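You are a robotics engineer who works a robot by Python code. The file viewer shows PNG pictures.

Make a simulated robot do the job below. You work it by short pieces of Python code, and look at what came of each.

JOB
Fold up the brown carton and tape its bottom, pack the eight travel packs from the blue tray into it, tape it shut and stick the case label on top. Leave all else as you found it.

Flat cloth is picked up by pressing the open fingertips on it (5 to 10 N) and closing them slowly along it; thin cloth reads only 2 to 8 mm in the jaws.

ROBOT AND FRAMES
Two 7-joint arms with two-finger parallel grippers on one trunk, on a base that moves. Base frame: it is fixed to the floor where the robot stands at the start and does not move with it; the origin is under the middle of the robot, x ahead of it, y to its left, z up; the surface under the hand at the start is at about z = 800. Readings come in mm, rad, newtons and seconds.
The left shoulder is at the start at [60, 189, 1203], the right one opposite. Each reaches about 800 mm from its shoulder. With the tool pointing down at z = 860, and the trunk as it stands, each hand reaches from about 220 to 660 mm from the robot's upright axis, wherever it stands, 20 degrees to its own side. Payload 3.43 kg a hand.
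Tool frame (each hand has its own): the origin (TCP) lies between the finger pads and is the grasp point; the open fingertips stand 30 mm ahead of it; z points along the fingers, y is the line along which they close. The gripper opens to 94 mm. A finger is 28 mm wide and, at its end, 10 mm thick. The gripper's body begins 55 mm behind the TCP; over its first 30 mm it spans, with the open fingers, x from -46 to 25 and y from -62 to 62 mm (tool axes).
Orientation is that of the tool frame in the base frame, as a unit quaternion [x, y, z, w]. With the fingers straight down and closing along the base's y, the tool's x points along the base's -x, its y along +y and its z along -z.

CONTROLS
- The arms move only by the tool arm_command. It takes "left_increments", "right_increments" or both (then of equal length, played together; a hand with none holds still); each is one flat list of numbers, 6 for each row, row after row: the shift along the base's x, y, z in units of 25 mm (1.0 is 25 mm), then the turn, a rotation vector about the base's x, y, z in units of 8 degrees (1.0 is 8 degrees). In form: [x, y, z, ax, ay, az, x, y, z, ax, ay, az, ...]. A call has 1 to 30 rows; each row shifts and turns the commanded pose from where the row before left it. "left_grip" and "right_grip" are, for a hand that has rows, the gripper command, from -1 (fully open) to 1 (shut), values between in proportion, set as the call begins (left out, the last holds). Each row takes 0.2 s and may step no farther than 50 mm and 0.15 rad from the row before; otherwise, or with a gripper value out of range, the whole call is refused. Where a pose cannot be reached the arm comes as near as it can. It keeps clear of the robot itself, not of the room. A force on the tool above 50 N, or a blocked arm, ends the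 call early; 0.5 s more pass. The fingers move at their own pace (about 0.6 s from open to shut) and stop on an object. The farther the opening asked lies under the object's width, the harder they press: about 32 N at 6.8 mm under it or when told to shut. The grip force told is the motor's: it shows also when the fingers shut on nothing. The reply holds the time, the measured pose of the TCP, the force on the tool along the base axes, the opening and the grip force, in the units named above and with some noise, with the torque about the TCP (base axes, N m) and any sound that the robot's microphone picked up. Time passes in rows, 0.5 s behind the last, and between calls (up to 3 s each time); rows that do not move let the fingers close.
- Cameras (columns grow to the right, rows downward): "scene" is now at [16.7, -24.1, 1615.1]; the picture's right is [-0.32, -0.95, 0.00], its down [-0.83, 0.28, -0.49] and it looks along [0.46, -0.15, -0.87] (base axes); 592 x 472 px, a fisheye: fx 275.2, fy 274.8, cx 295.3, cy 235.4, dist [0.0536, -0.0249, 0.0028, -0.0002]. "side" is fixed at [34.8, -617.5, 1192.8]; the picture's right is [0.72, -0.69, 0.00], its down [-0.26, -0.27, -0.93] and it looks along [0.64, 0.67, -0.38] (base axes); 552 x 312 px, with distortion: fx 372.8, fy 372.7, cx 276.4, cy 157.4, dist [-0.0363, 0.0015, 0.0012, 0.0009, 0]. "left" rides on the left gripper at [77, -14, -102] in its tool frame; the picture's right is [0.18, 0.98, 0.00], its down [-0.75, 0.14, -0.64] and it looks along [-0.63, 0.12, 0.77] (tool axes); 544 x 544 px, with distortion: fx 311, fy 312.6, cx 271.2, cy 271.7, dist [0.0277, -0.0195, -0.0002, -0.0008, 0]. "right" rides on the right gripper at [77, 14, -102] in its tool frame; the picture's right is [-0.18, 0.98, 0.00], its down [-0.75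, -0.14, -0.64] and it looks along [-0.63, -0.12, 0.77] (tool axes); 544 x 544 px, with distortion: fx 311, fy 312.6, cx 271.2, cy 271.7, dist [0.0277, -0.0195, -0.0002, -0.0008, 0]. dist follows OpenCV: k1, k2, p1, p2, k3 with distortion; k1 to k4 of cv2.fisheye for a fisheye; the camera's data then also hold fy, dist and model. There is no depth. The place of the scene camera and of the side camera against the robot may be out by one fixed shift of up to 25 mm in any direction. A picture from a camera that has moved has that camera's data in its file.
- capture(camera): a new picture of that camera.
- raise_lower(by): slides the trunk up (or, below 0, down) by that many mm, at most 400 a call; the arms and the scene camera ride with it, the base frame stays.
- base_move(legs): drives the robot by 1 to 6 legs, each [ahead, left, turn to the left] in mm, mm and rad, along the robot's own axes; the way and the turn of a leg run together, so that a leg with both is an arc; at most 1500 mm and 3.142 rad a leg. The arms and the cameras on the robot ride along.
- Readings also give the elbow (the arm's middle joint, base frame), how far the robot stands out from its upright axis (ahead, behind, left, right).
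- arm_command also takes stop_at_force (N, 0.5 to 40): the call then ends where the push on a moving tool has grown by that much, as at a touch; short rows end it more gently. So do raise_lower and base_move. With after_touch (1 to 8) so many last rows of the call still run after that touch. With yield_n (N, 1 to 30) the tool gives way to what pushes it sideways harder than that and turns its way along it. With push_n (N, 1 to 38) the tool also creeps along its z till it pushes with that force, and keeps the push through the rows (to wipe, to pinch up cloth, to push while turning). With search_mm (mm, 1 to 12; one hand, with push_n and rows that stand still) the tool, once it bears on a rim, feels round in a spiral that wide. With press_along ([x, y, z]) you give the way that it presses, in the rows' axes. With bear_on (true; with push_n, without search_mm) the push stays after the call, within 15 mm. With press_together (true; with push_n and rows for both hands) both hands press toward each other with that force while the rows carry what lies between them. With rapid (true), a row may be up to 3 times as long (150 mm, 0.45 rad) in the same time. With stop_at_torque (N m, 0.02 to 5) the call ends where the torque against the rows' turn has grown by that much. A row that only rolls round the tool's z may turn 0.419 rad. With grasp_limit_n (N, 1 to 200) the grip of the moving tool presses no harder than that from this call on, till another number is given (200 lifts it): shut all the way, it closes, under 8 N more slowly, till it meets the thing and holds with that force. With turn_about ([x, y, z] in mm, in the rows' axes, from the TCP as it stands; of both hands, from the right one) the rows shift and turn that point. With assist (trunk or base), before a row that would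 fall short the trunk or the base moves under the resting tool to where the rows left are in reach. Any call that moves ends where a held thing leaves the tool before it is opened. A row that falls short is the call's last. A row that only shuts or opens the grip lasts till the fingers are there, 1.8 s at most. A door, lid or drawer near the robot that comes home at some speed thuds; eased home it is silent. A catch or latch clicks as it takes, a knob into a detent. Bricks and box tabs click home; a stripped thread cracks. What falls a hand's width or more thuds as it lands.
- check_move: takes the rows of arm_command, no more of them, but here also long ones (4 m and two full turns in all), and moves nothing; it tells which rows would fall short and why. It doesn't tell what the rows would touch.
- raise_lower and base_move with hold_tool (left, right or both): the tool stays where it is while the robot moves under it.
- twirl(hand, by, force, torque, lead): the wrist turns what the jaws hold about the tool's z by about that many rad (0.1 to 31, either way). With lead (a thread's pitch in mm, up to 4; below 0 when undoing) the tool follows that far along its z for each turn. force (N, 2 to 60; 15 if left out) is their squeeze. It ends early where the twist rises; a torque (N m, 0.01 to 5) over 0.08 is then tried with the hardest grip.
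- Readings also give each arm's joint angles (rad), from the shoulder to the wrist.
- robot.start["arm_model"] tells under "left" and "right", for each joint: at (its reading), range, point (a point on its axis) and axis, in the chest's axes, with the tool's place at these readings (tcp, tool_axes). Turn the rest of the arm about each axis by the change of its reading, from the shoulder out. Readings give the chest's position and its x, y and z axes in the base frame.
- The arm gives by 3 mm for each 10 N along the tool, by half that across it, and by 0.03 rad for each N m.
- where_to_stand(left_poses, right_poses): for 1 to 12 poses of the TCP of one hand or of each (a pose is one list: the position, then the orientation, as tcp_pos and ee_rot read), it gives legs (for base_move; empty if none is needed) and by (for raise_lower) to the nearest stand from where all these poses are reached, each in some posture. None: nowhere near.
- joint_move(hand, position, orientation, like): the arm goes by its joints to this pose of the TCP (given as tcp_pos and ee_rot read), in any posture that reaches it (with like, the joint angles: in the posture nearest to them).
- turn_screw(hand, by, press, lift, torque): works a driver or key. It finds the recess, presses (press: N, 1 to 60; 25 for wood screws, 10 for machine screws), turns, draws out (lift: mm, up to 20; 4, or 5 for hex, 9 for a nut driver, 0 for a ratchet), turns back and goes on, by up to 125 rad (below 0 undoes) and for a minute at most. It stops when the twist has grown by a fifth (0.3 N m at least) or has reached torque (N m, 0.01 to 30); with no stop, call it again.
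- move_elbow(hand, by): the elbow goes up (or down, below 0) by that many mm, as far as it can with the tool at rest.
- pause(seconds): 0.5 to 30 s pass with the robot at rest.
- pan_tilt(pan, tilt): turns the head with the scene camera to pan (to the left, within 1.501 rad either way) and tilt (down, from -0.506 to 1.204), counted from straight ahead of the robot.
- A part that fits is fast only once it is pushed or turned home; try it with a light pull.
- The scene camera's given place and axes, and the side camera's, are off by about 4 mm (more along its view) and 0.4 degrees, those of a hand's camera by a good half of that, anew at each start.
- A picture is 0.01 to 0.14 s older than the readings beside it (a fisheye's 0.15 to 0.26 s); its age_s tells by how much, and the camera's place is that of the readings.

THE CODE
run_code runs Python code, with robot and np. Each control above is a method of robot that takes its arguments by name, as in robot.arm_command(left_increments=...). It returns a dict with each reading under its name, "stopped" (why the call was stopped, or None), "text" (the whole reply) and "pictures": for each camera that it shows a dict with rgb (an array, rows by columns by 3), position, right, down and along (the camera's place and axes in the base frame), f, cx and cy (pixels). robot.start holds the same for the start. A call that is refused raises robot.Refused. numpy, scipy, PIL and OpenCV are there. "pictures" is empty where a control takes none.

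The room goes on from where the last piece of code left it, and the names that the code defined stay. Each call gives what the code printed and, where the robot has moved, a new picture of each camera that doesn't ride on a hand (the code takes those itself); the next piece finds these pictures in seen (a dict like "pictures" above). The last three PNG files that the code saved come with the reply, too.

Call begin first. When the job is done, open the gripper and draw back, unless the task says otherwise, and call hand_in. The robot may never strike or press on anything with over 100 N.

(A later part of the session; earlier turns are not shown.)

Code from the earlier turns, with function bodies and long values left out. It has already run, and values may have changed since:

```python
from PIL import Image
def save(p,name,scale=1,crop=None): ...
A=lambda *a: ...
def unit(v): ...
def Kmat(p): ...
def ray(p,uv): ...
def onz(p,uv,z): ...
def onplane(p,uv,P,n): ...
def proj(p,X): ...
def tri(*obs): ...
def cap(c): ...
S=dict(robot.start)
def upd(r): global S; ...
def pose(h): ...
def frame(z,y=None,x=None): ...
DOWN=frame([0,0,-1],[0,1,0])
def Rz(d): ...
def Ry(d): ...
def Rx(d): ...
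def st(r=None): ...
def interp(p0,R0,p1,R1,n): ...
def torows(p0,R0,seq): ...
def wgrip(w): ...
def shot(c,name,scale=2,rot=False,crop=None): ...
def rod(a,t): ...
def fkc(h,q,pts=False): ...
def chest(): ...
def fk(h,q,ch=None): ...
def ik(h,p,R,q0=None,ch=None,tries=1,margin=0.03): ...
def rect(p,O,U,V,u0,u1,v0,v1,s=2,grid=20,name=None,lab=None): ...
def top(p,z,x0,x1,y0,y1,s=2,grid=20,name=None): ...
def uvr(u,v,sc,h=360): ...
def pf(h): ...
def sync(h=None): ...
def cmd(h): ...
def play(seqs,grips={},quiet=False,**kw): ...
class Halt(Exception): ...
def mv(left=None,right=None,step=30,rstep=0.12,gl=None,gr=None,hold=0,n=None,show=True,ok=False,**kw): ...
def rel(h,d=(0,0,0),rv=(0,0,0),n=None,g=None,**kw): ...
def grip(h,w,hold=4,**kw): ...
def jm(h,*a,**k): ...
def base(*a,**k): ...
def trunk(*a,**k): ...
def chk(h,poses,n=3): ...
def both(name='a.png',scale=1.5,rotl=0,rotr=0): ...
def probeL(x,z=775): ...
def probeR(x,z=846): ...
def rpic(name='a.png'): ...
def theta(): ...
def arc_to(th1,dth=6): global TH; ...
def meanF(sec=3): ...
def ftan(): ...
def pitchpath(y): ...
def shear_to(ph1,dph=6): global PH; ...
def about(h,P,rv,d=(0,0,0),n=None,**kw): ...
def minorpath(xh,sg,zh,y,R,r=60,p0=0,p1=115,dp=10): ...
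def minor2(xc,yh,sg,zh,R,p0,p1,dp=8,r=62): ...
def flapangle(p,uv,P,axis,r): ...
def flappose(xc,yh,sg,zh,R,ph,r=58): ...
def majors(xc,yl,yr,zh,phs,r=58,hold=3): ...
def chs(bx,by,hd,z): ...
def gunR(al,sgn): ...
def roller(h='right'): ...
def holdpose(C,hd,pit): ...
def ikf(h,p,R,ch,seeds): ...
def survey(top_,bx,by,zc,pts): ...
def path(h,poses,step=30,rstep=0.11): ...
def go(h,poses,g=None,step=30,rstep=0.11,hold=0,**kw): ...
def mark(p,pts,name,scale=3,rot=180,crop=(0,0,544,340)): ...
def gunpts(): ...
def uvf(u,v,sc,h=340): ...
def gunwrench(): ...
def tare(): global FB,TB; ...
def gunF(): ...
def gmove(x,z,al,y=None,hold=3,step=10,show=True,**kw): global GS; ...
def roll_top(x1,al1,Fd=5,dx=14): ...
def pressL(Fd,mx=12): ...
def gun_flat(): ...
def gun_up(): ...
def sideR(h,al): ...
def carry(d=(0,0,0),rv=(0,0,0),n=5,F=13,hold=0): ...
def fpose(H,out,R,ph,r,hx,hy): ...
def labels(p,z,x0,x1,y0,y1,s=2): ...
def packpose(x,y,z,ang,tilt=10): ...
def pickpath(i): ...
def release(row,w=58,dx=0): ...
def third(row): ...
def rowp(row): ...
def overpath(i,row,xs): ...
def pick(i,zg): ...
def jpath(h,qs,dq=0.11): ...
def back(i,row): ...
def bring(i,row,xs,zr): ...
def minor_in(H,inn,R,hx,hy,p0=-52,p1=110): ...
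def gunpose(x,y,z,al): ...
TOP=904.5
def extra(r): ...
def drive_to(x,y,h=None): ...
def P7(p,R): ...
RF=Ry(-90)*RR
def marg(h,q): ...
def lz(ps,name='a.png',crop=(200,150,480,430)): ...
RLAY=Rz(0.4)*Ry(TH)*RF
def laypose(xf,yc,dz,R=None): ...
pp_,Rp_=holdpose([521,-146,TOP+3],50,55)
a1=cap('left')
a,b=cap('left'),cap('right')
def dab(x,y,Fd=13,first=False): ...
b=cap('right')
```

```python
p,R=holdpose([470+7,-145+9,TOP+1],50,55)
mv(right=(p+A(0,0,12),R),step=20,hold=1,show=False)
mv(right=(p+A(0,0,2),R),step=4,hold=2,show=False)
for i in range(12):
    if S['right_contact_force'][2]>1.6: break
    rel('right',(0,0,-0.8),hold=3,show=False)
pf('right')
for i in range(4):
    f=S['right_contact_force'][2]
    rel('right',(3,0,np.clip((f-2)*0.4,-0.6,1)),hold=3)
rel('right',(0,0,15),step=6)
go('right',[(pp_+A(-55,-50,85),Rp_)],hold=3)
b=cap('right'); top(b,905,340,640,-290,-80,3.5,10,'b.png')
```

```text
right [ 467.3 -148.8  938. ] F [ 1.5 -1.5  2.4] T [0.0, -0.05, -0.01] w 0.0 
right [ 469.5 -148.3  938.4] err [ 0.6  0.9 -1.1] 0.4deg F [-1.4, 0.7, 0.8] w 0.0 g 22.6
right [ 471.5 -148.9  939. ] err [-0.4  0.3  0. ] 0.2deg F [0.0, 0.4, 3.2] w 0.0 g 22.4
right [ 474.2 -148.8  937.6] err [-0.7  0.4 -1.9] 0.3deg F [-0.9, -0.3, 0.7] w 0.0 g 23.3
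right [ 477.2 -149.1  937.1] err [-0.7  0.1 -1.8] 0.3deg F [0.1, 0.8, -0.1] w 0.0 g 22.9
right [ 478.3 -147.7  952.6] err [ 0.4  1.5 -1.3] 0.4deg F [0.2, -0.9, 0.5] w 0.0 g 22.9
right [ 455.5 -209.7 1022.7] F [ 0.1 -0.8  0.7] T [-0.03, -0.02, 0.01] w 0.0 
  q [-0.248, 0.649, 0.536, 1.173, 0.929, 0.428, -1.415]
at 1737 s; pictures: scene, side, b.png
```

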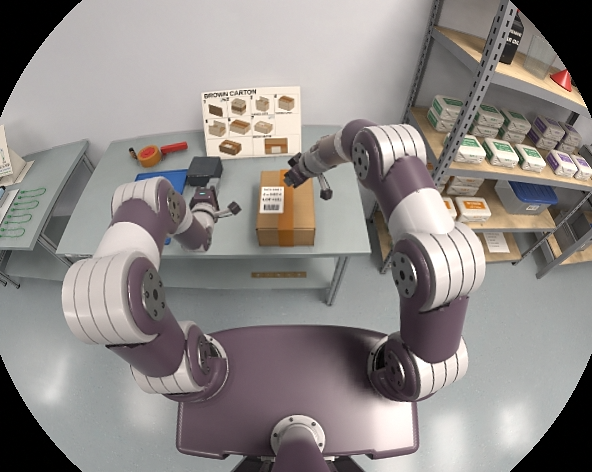

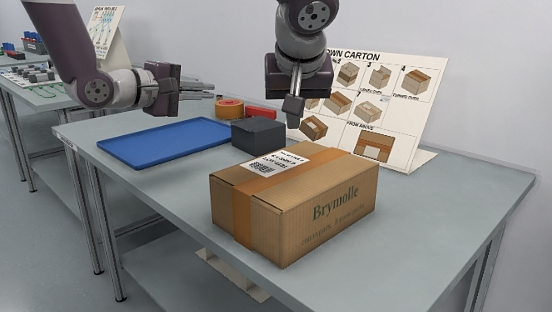

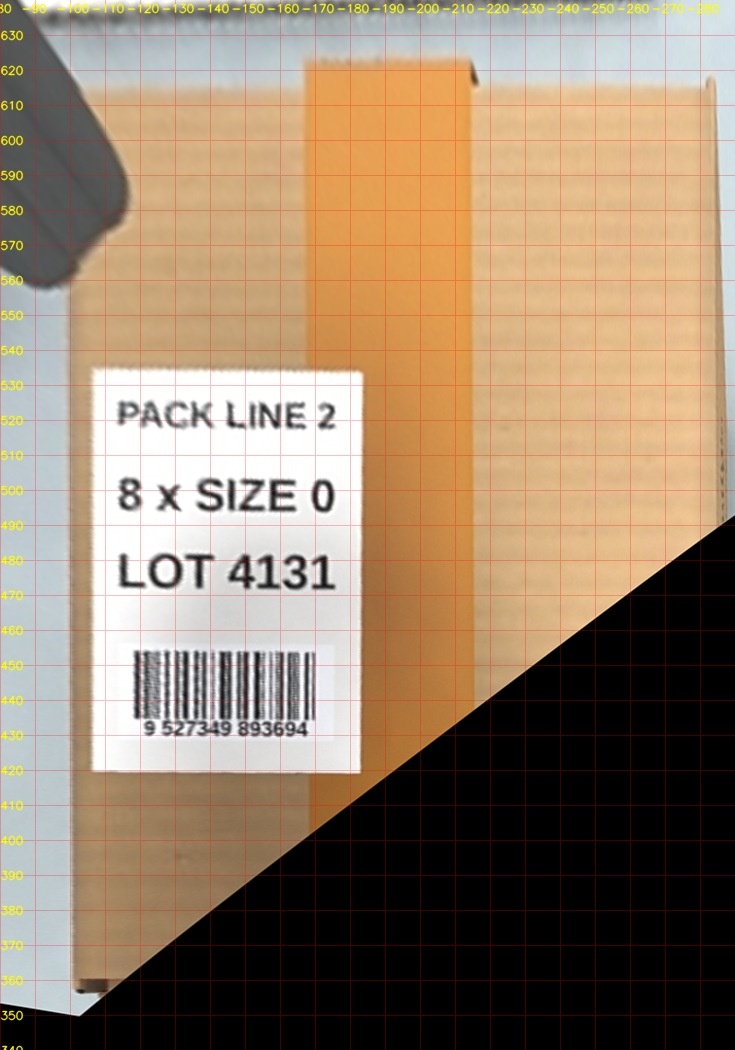

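```python
R45=Ry(45)*RF; z45=R45.as_matrix()[:,2]
pL=A(388,-140,TOP+7.5)-30*z45
P=[(A(380,-60,1020),R45),(pL+A(0,0,50),R45),(pL+A(0,0,8),R45)]
t=chk('left',P+[(pL+A(0,0,-8),R45)],3); print(t)
if 'every row' in t:
    go('left',P,g=1.0,step=20,hold=2)
    for i in range(14):
        if S['left_contact_force'][2]>14: break
        rel('left',(0,0,-1.5),hold=3,show=False)
    pf('left')
    p,R=holdpose([470+7,-145+9,TOP+1],50,55)
    mv(right=(p+A(0,0,12),R),step=20,hold=1,show=False)
    mv(right=(p+A(0,0,0),R),step=4,hold=2,show=False)
    for i in range(12):
        if S['right_contact_force'][2]>5: break
        rel('right',(0,0,-1),hold=3,show=False)
    pf('right')
    for i in range(6):
        f=S['right_contact_force'][2]
        rel('right',(4,0,np.clip((f-6)*0.3,-0.8,1)),hold=2); pf('left')
    rel('right',(0,0,15),step=6)
    go('right',[(pp_+A(-45,-50,85),Rp_)],hold=3)
    b=cap('right'); top(b,905,340,640,-290,-80,3.5,10,'b.png')
```

```text
every row is in reach
left [ 367.1 -139.2  943.1] F [-0.2 -0.5  0.4] T [-0.01, -0.04, 0.02] w 0.0 
  q [-0.328, 0.279, 1.211, 1.353, 0.476, -0.51, 1.382]
left [ 367.9 -140.2  930.4] F [-2.4  2.3 14.9] T [0.04, -0.19, 0.04] w 0.0 
right [ 466.9 -148.   937.2] F [-1.4  0.   5.7] T [0.04, 0.01, -0.01] w 0.0 
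right [ 469.8 -148.7  938.7] err [-0.1  0.5  2.7] 0.3deg F [-4.3, -0.6, 6.8] w 0.0 g 22.8
left [ 367.9 -140.3  930.4] F [ 0.2  1.3 14.7] T [0.04, -0.22, 0.03] w 0.0 
right [ 474.5 -149.2  936.5] err [ 0.6 -0.   0.2] 0.3deg F [-3.5, 2.3, 7.7] w 0.0 g 22.9
left [ 367.9 -140.3  930.4] F [-0.4  0.7 14.1] T [0.04, -0.23, 0.05] w 0.0 
right [ 477.5 -148.4  937.4] err [-0.4  0.8  0.6] 0.3deg F [-3.2, -1.0, 6.4] w 0.0 g 23.2
left [ 367.9 -140.3  930.4] F [-0.3  1.7 15.1] T [0.07, -0.17, 0.03] w 0.0 
right [ 482.5 -148.8  937.1] err [0.6 0.4 0.2] 0.3deg F [-3.0, -1.1, 5.8] w 0.0 g 23.1
left [ 367.9 -140.3  930.4] F [-0.8  1.3 15.2] T [0.06, -0.19, 0.01] w 0.0 
right [ 486.7 -149.2  939. ] err [ 0.8 -0.   2.2] 0.3deg F [-2.1, -0.7, 3.9] w 0.0 g 23.1
left [ 367.9 -140.3  930.4] F [-1.   1.  15.4] T [0.05, -0.18, 0.06] w 0.0 
right [ 490.6 -148.   938. ] err [0.7 1.2 1.8] 0.3deg F [-4.3, -1.2, 6.0] w 0.0 g 22.5
left [ 367.9 -140.3  930.4] F [ 0.4  1.4 14.1] T [0.02, -0.19, 0.01] w 0.0 
right [ 492.2 -147.4  949.1] err [ 2.3  1.8 -2.1] 0.3deg F [0.6, -0.4, -0.4] w 0.0 g 22.9
right [ 464.9 -207.5 1023.4] F [-0.8  0.6  0.9] T [-0.04, 0.02, -0.05] w 0.0 
  q [-0.246, 0.707, 0.496, 1.126, 0.876, 0.449, -1.358]
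at 1763 s; pictures: scene, side, b.png
```

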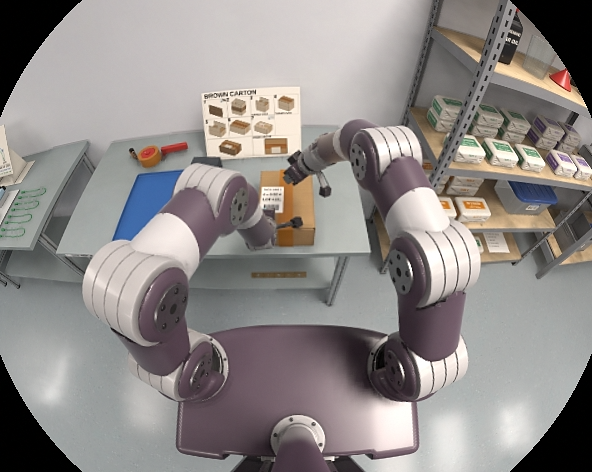

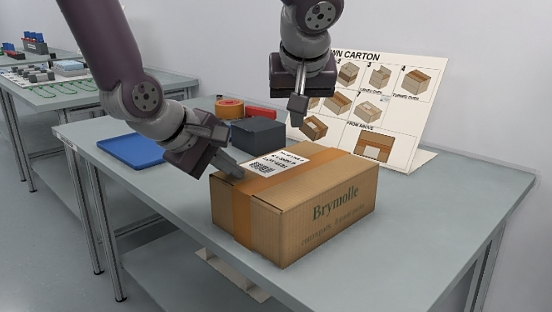

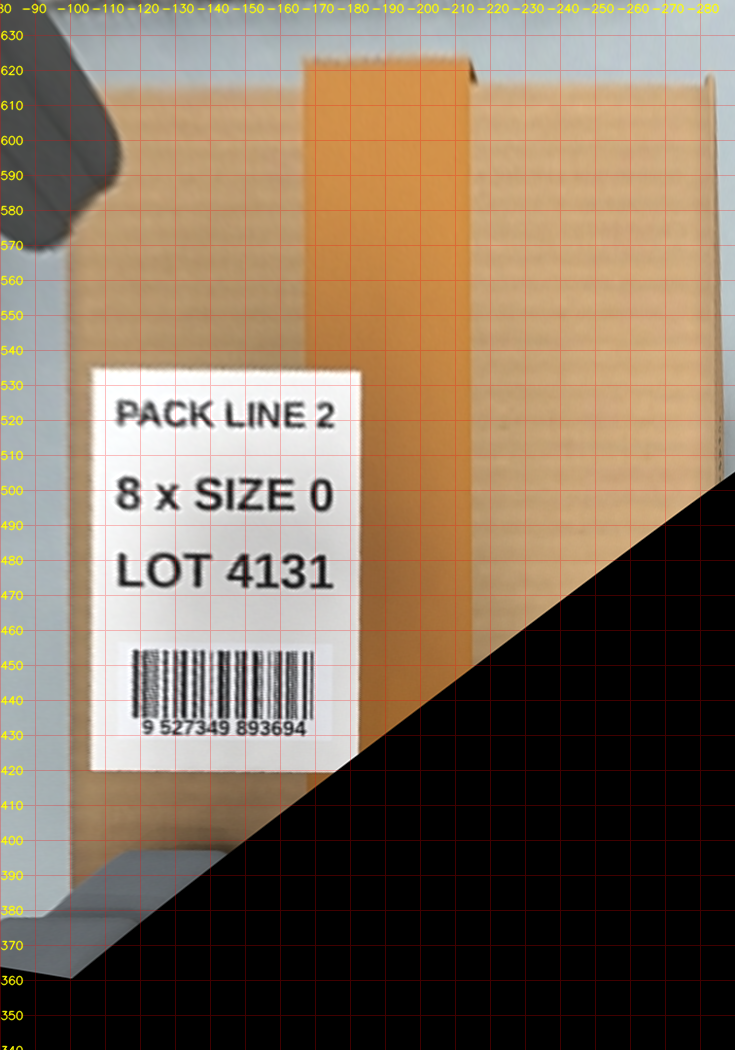

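```python
sync('left')
rel('left',(0,0,25),step=6,hold=1)
go('left',[(A(350,-100,1000),R45),(A(330,40,1040),Ry(15)*R45)],g=-1.0,step=25)
go('right',[(A(420,-300,1060),Rz(25)*Ry(-18)*DOWN),(A(300,-400,1080),DOWN)],g=-1.0,step=25)
base([-110,130,0])
upd(robot.pause(seconds=5)); st()
s0=robot.start['pictures']['side']['rgb']; s1=cap('side')['rgb']
im=Image.fromarray(np.vstack([s0,s1])); im.resize((im.width*2,im.height*2),Image.LANCZOS).save('a.png')
Image.fromarray(((s0.astype(int)+s1)//2).astype('uint8')).crop((60,30,552,290)).resize((1476,780),Image.LANCZOS).save('b.png')
shot('scene','c.png',4,crop=(130,70,460,290))
```

```text
left [ 365.8 -141.1  948.9] err [-2.2 -0.8 -6.4] 0.9deg F [-0.9, -0.3, -0.3] w 0.0 g 24.6
left [ 330.6   39.3 1032.5] F [-0.1  0.   0. ] T [-0.01, -0.02, -0.04] w 94.2 
  q [0.239, 0.295, 0.466, 1.979, -0.876, -0.152, 2.232]
right [ 301.1 -398.2 1077.2] F [-0.5 -0.8  1.3] T [0.02, 0.0, -0.02] w 94.1 
  q [-0.044, 0.262, 0.435, 1.686, -0.003, 0.759, 0.044]
base [-251.0, -96.8, 0.001] chest [-247.6, -97.3, 1203.2] None
left [ 222.7  167.9 1032.3] z [0.49, -0.0, -0.87] y [-0.87, -0.0, -0.49] F [0.2, 0.1, -0.1] T [0.01, 0.01, -0.02] w 94.2 g 0.0
right [ 193.6 -269.4 1077. ] z [-0.0, -0.0, -1.0] y [-0.0, 1.0, -0.0] F [-0.7, 0.7, -0.9] T [0.0, 0.02, 0.04] w 94.1 g 0.1
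t 1777.4 stopped None
at 1777 s; pictures: scene, side, a.png, b.png, c.png
```

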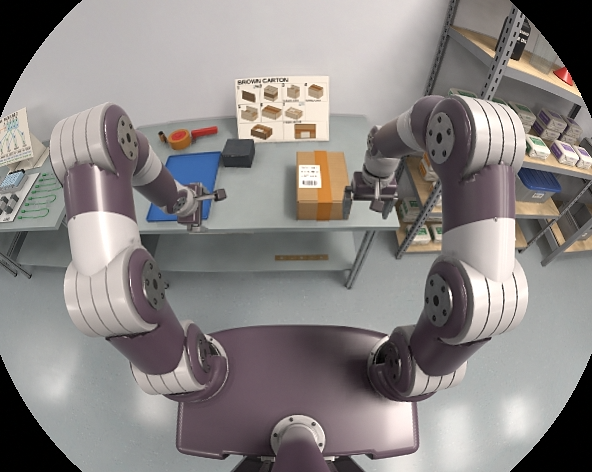

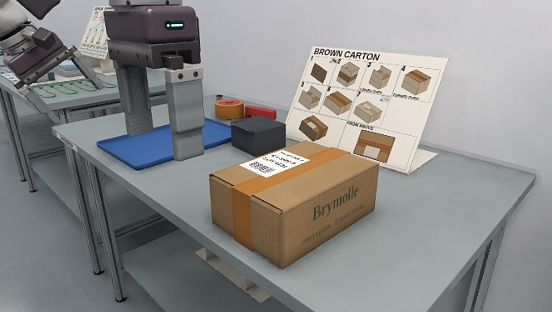

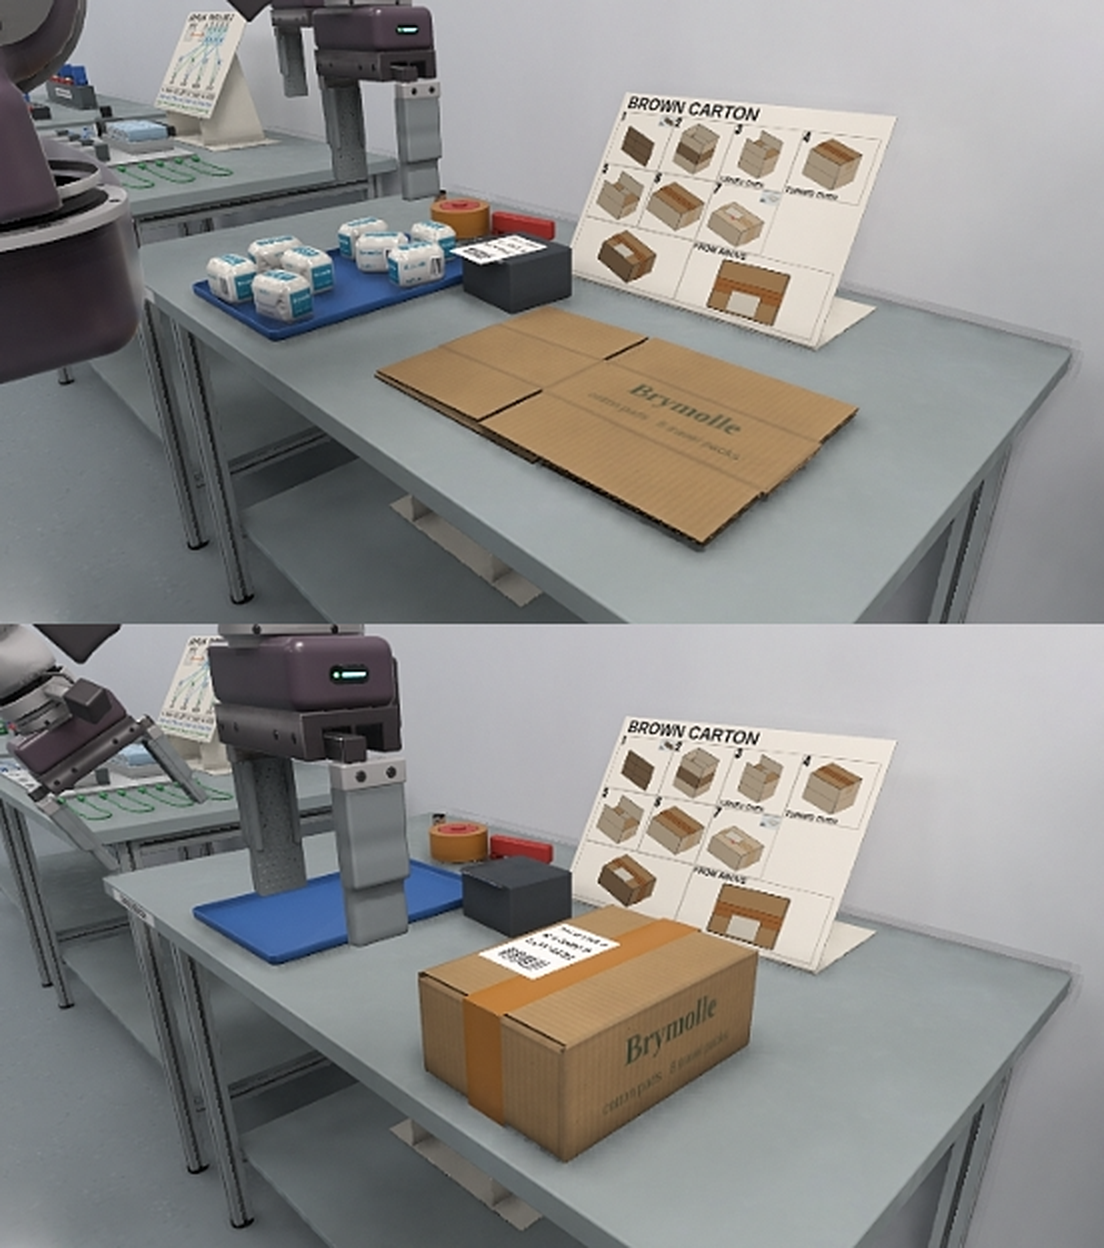

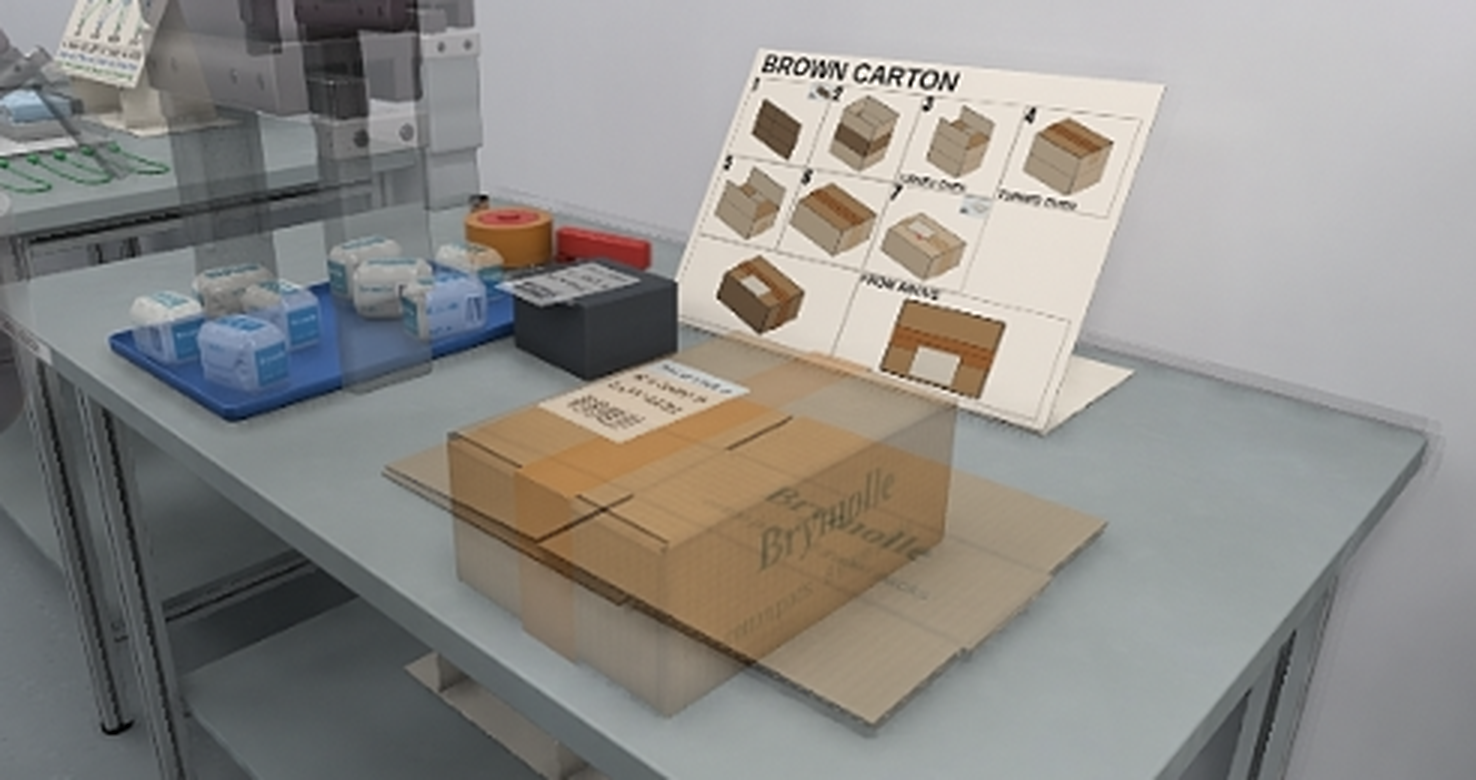

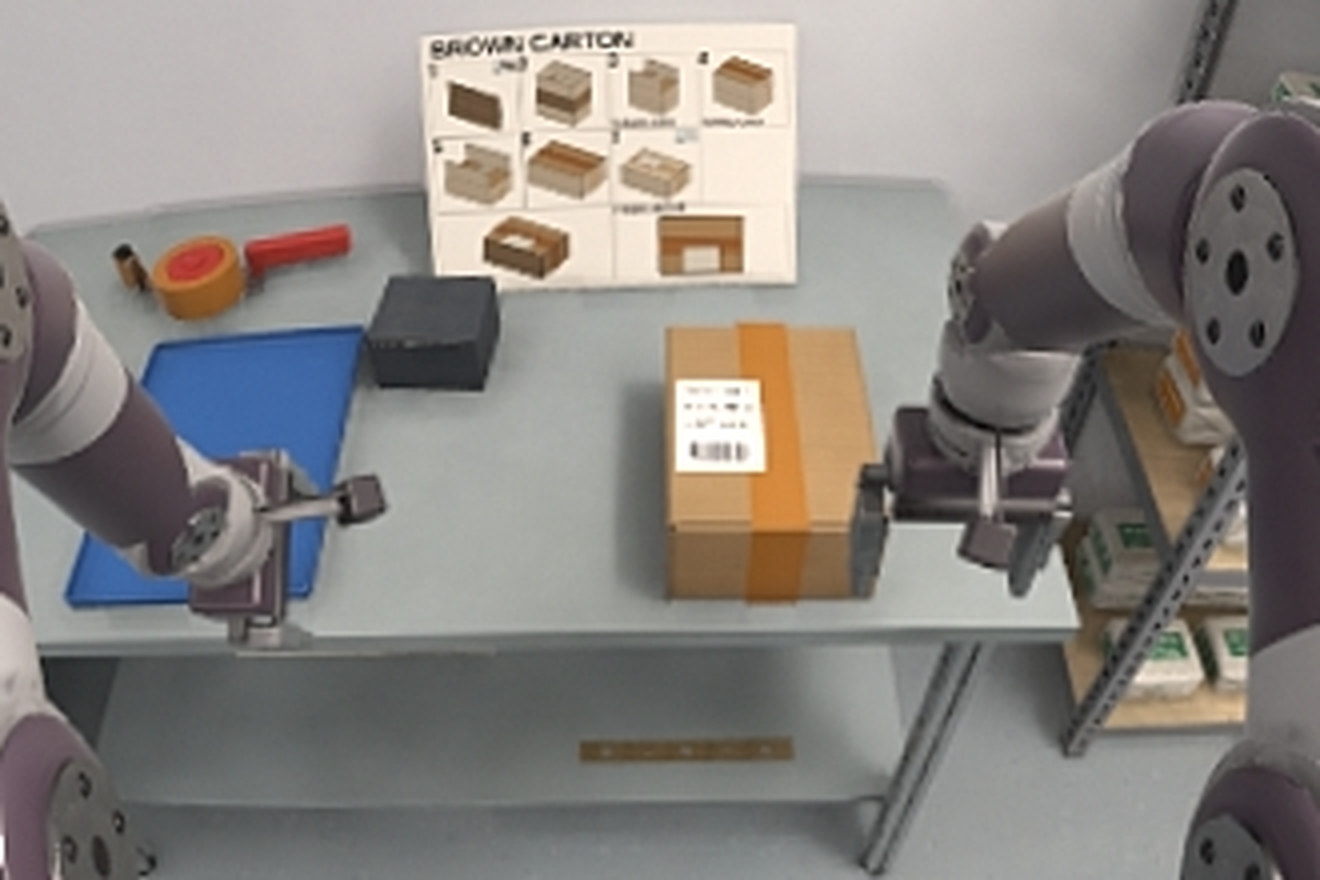

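Request:
hand_in()

```text
Handed in.
```

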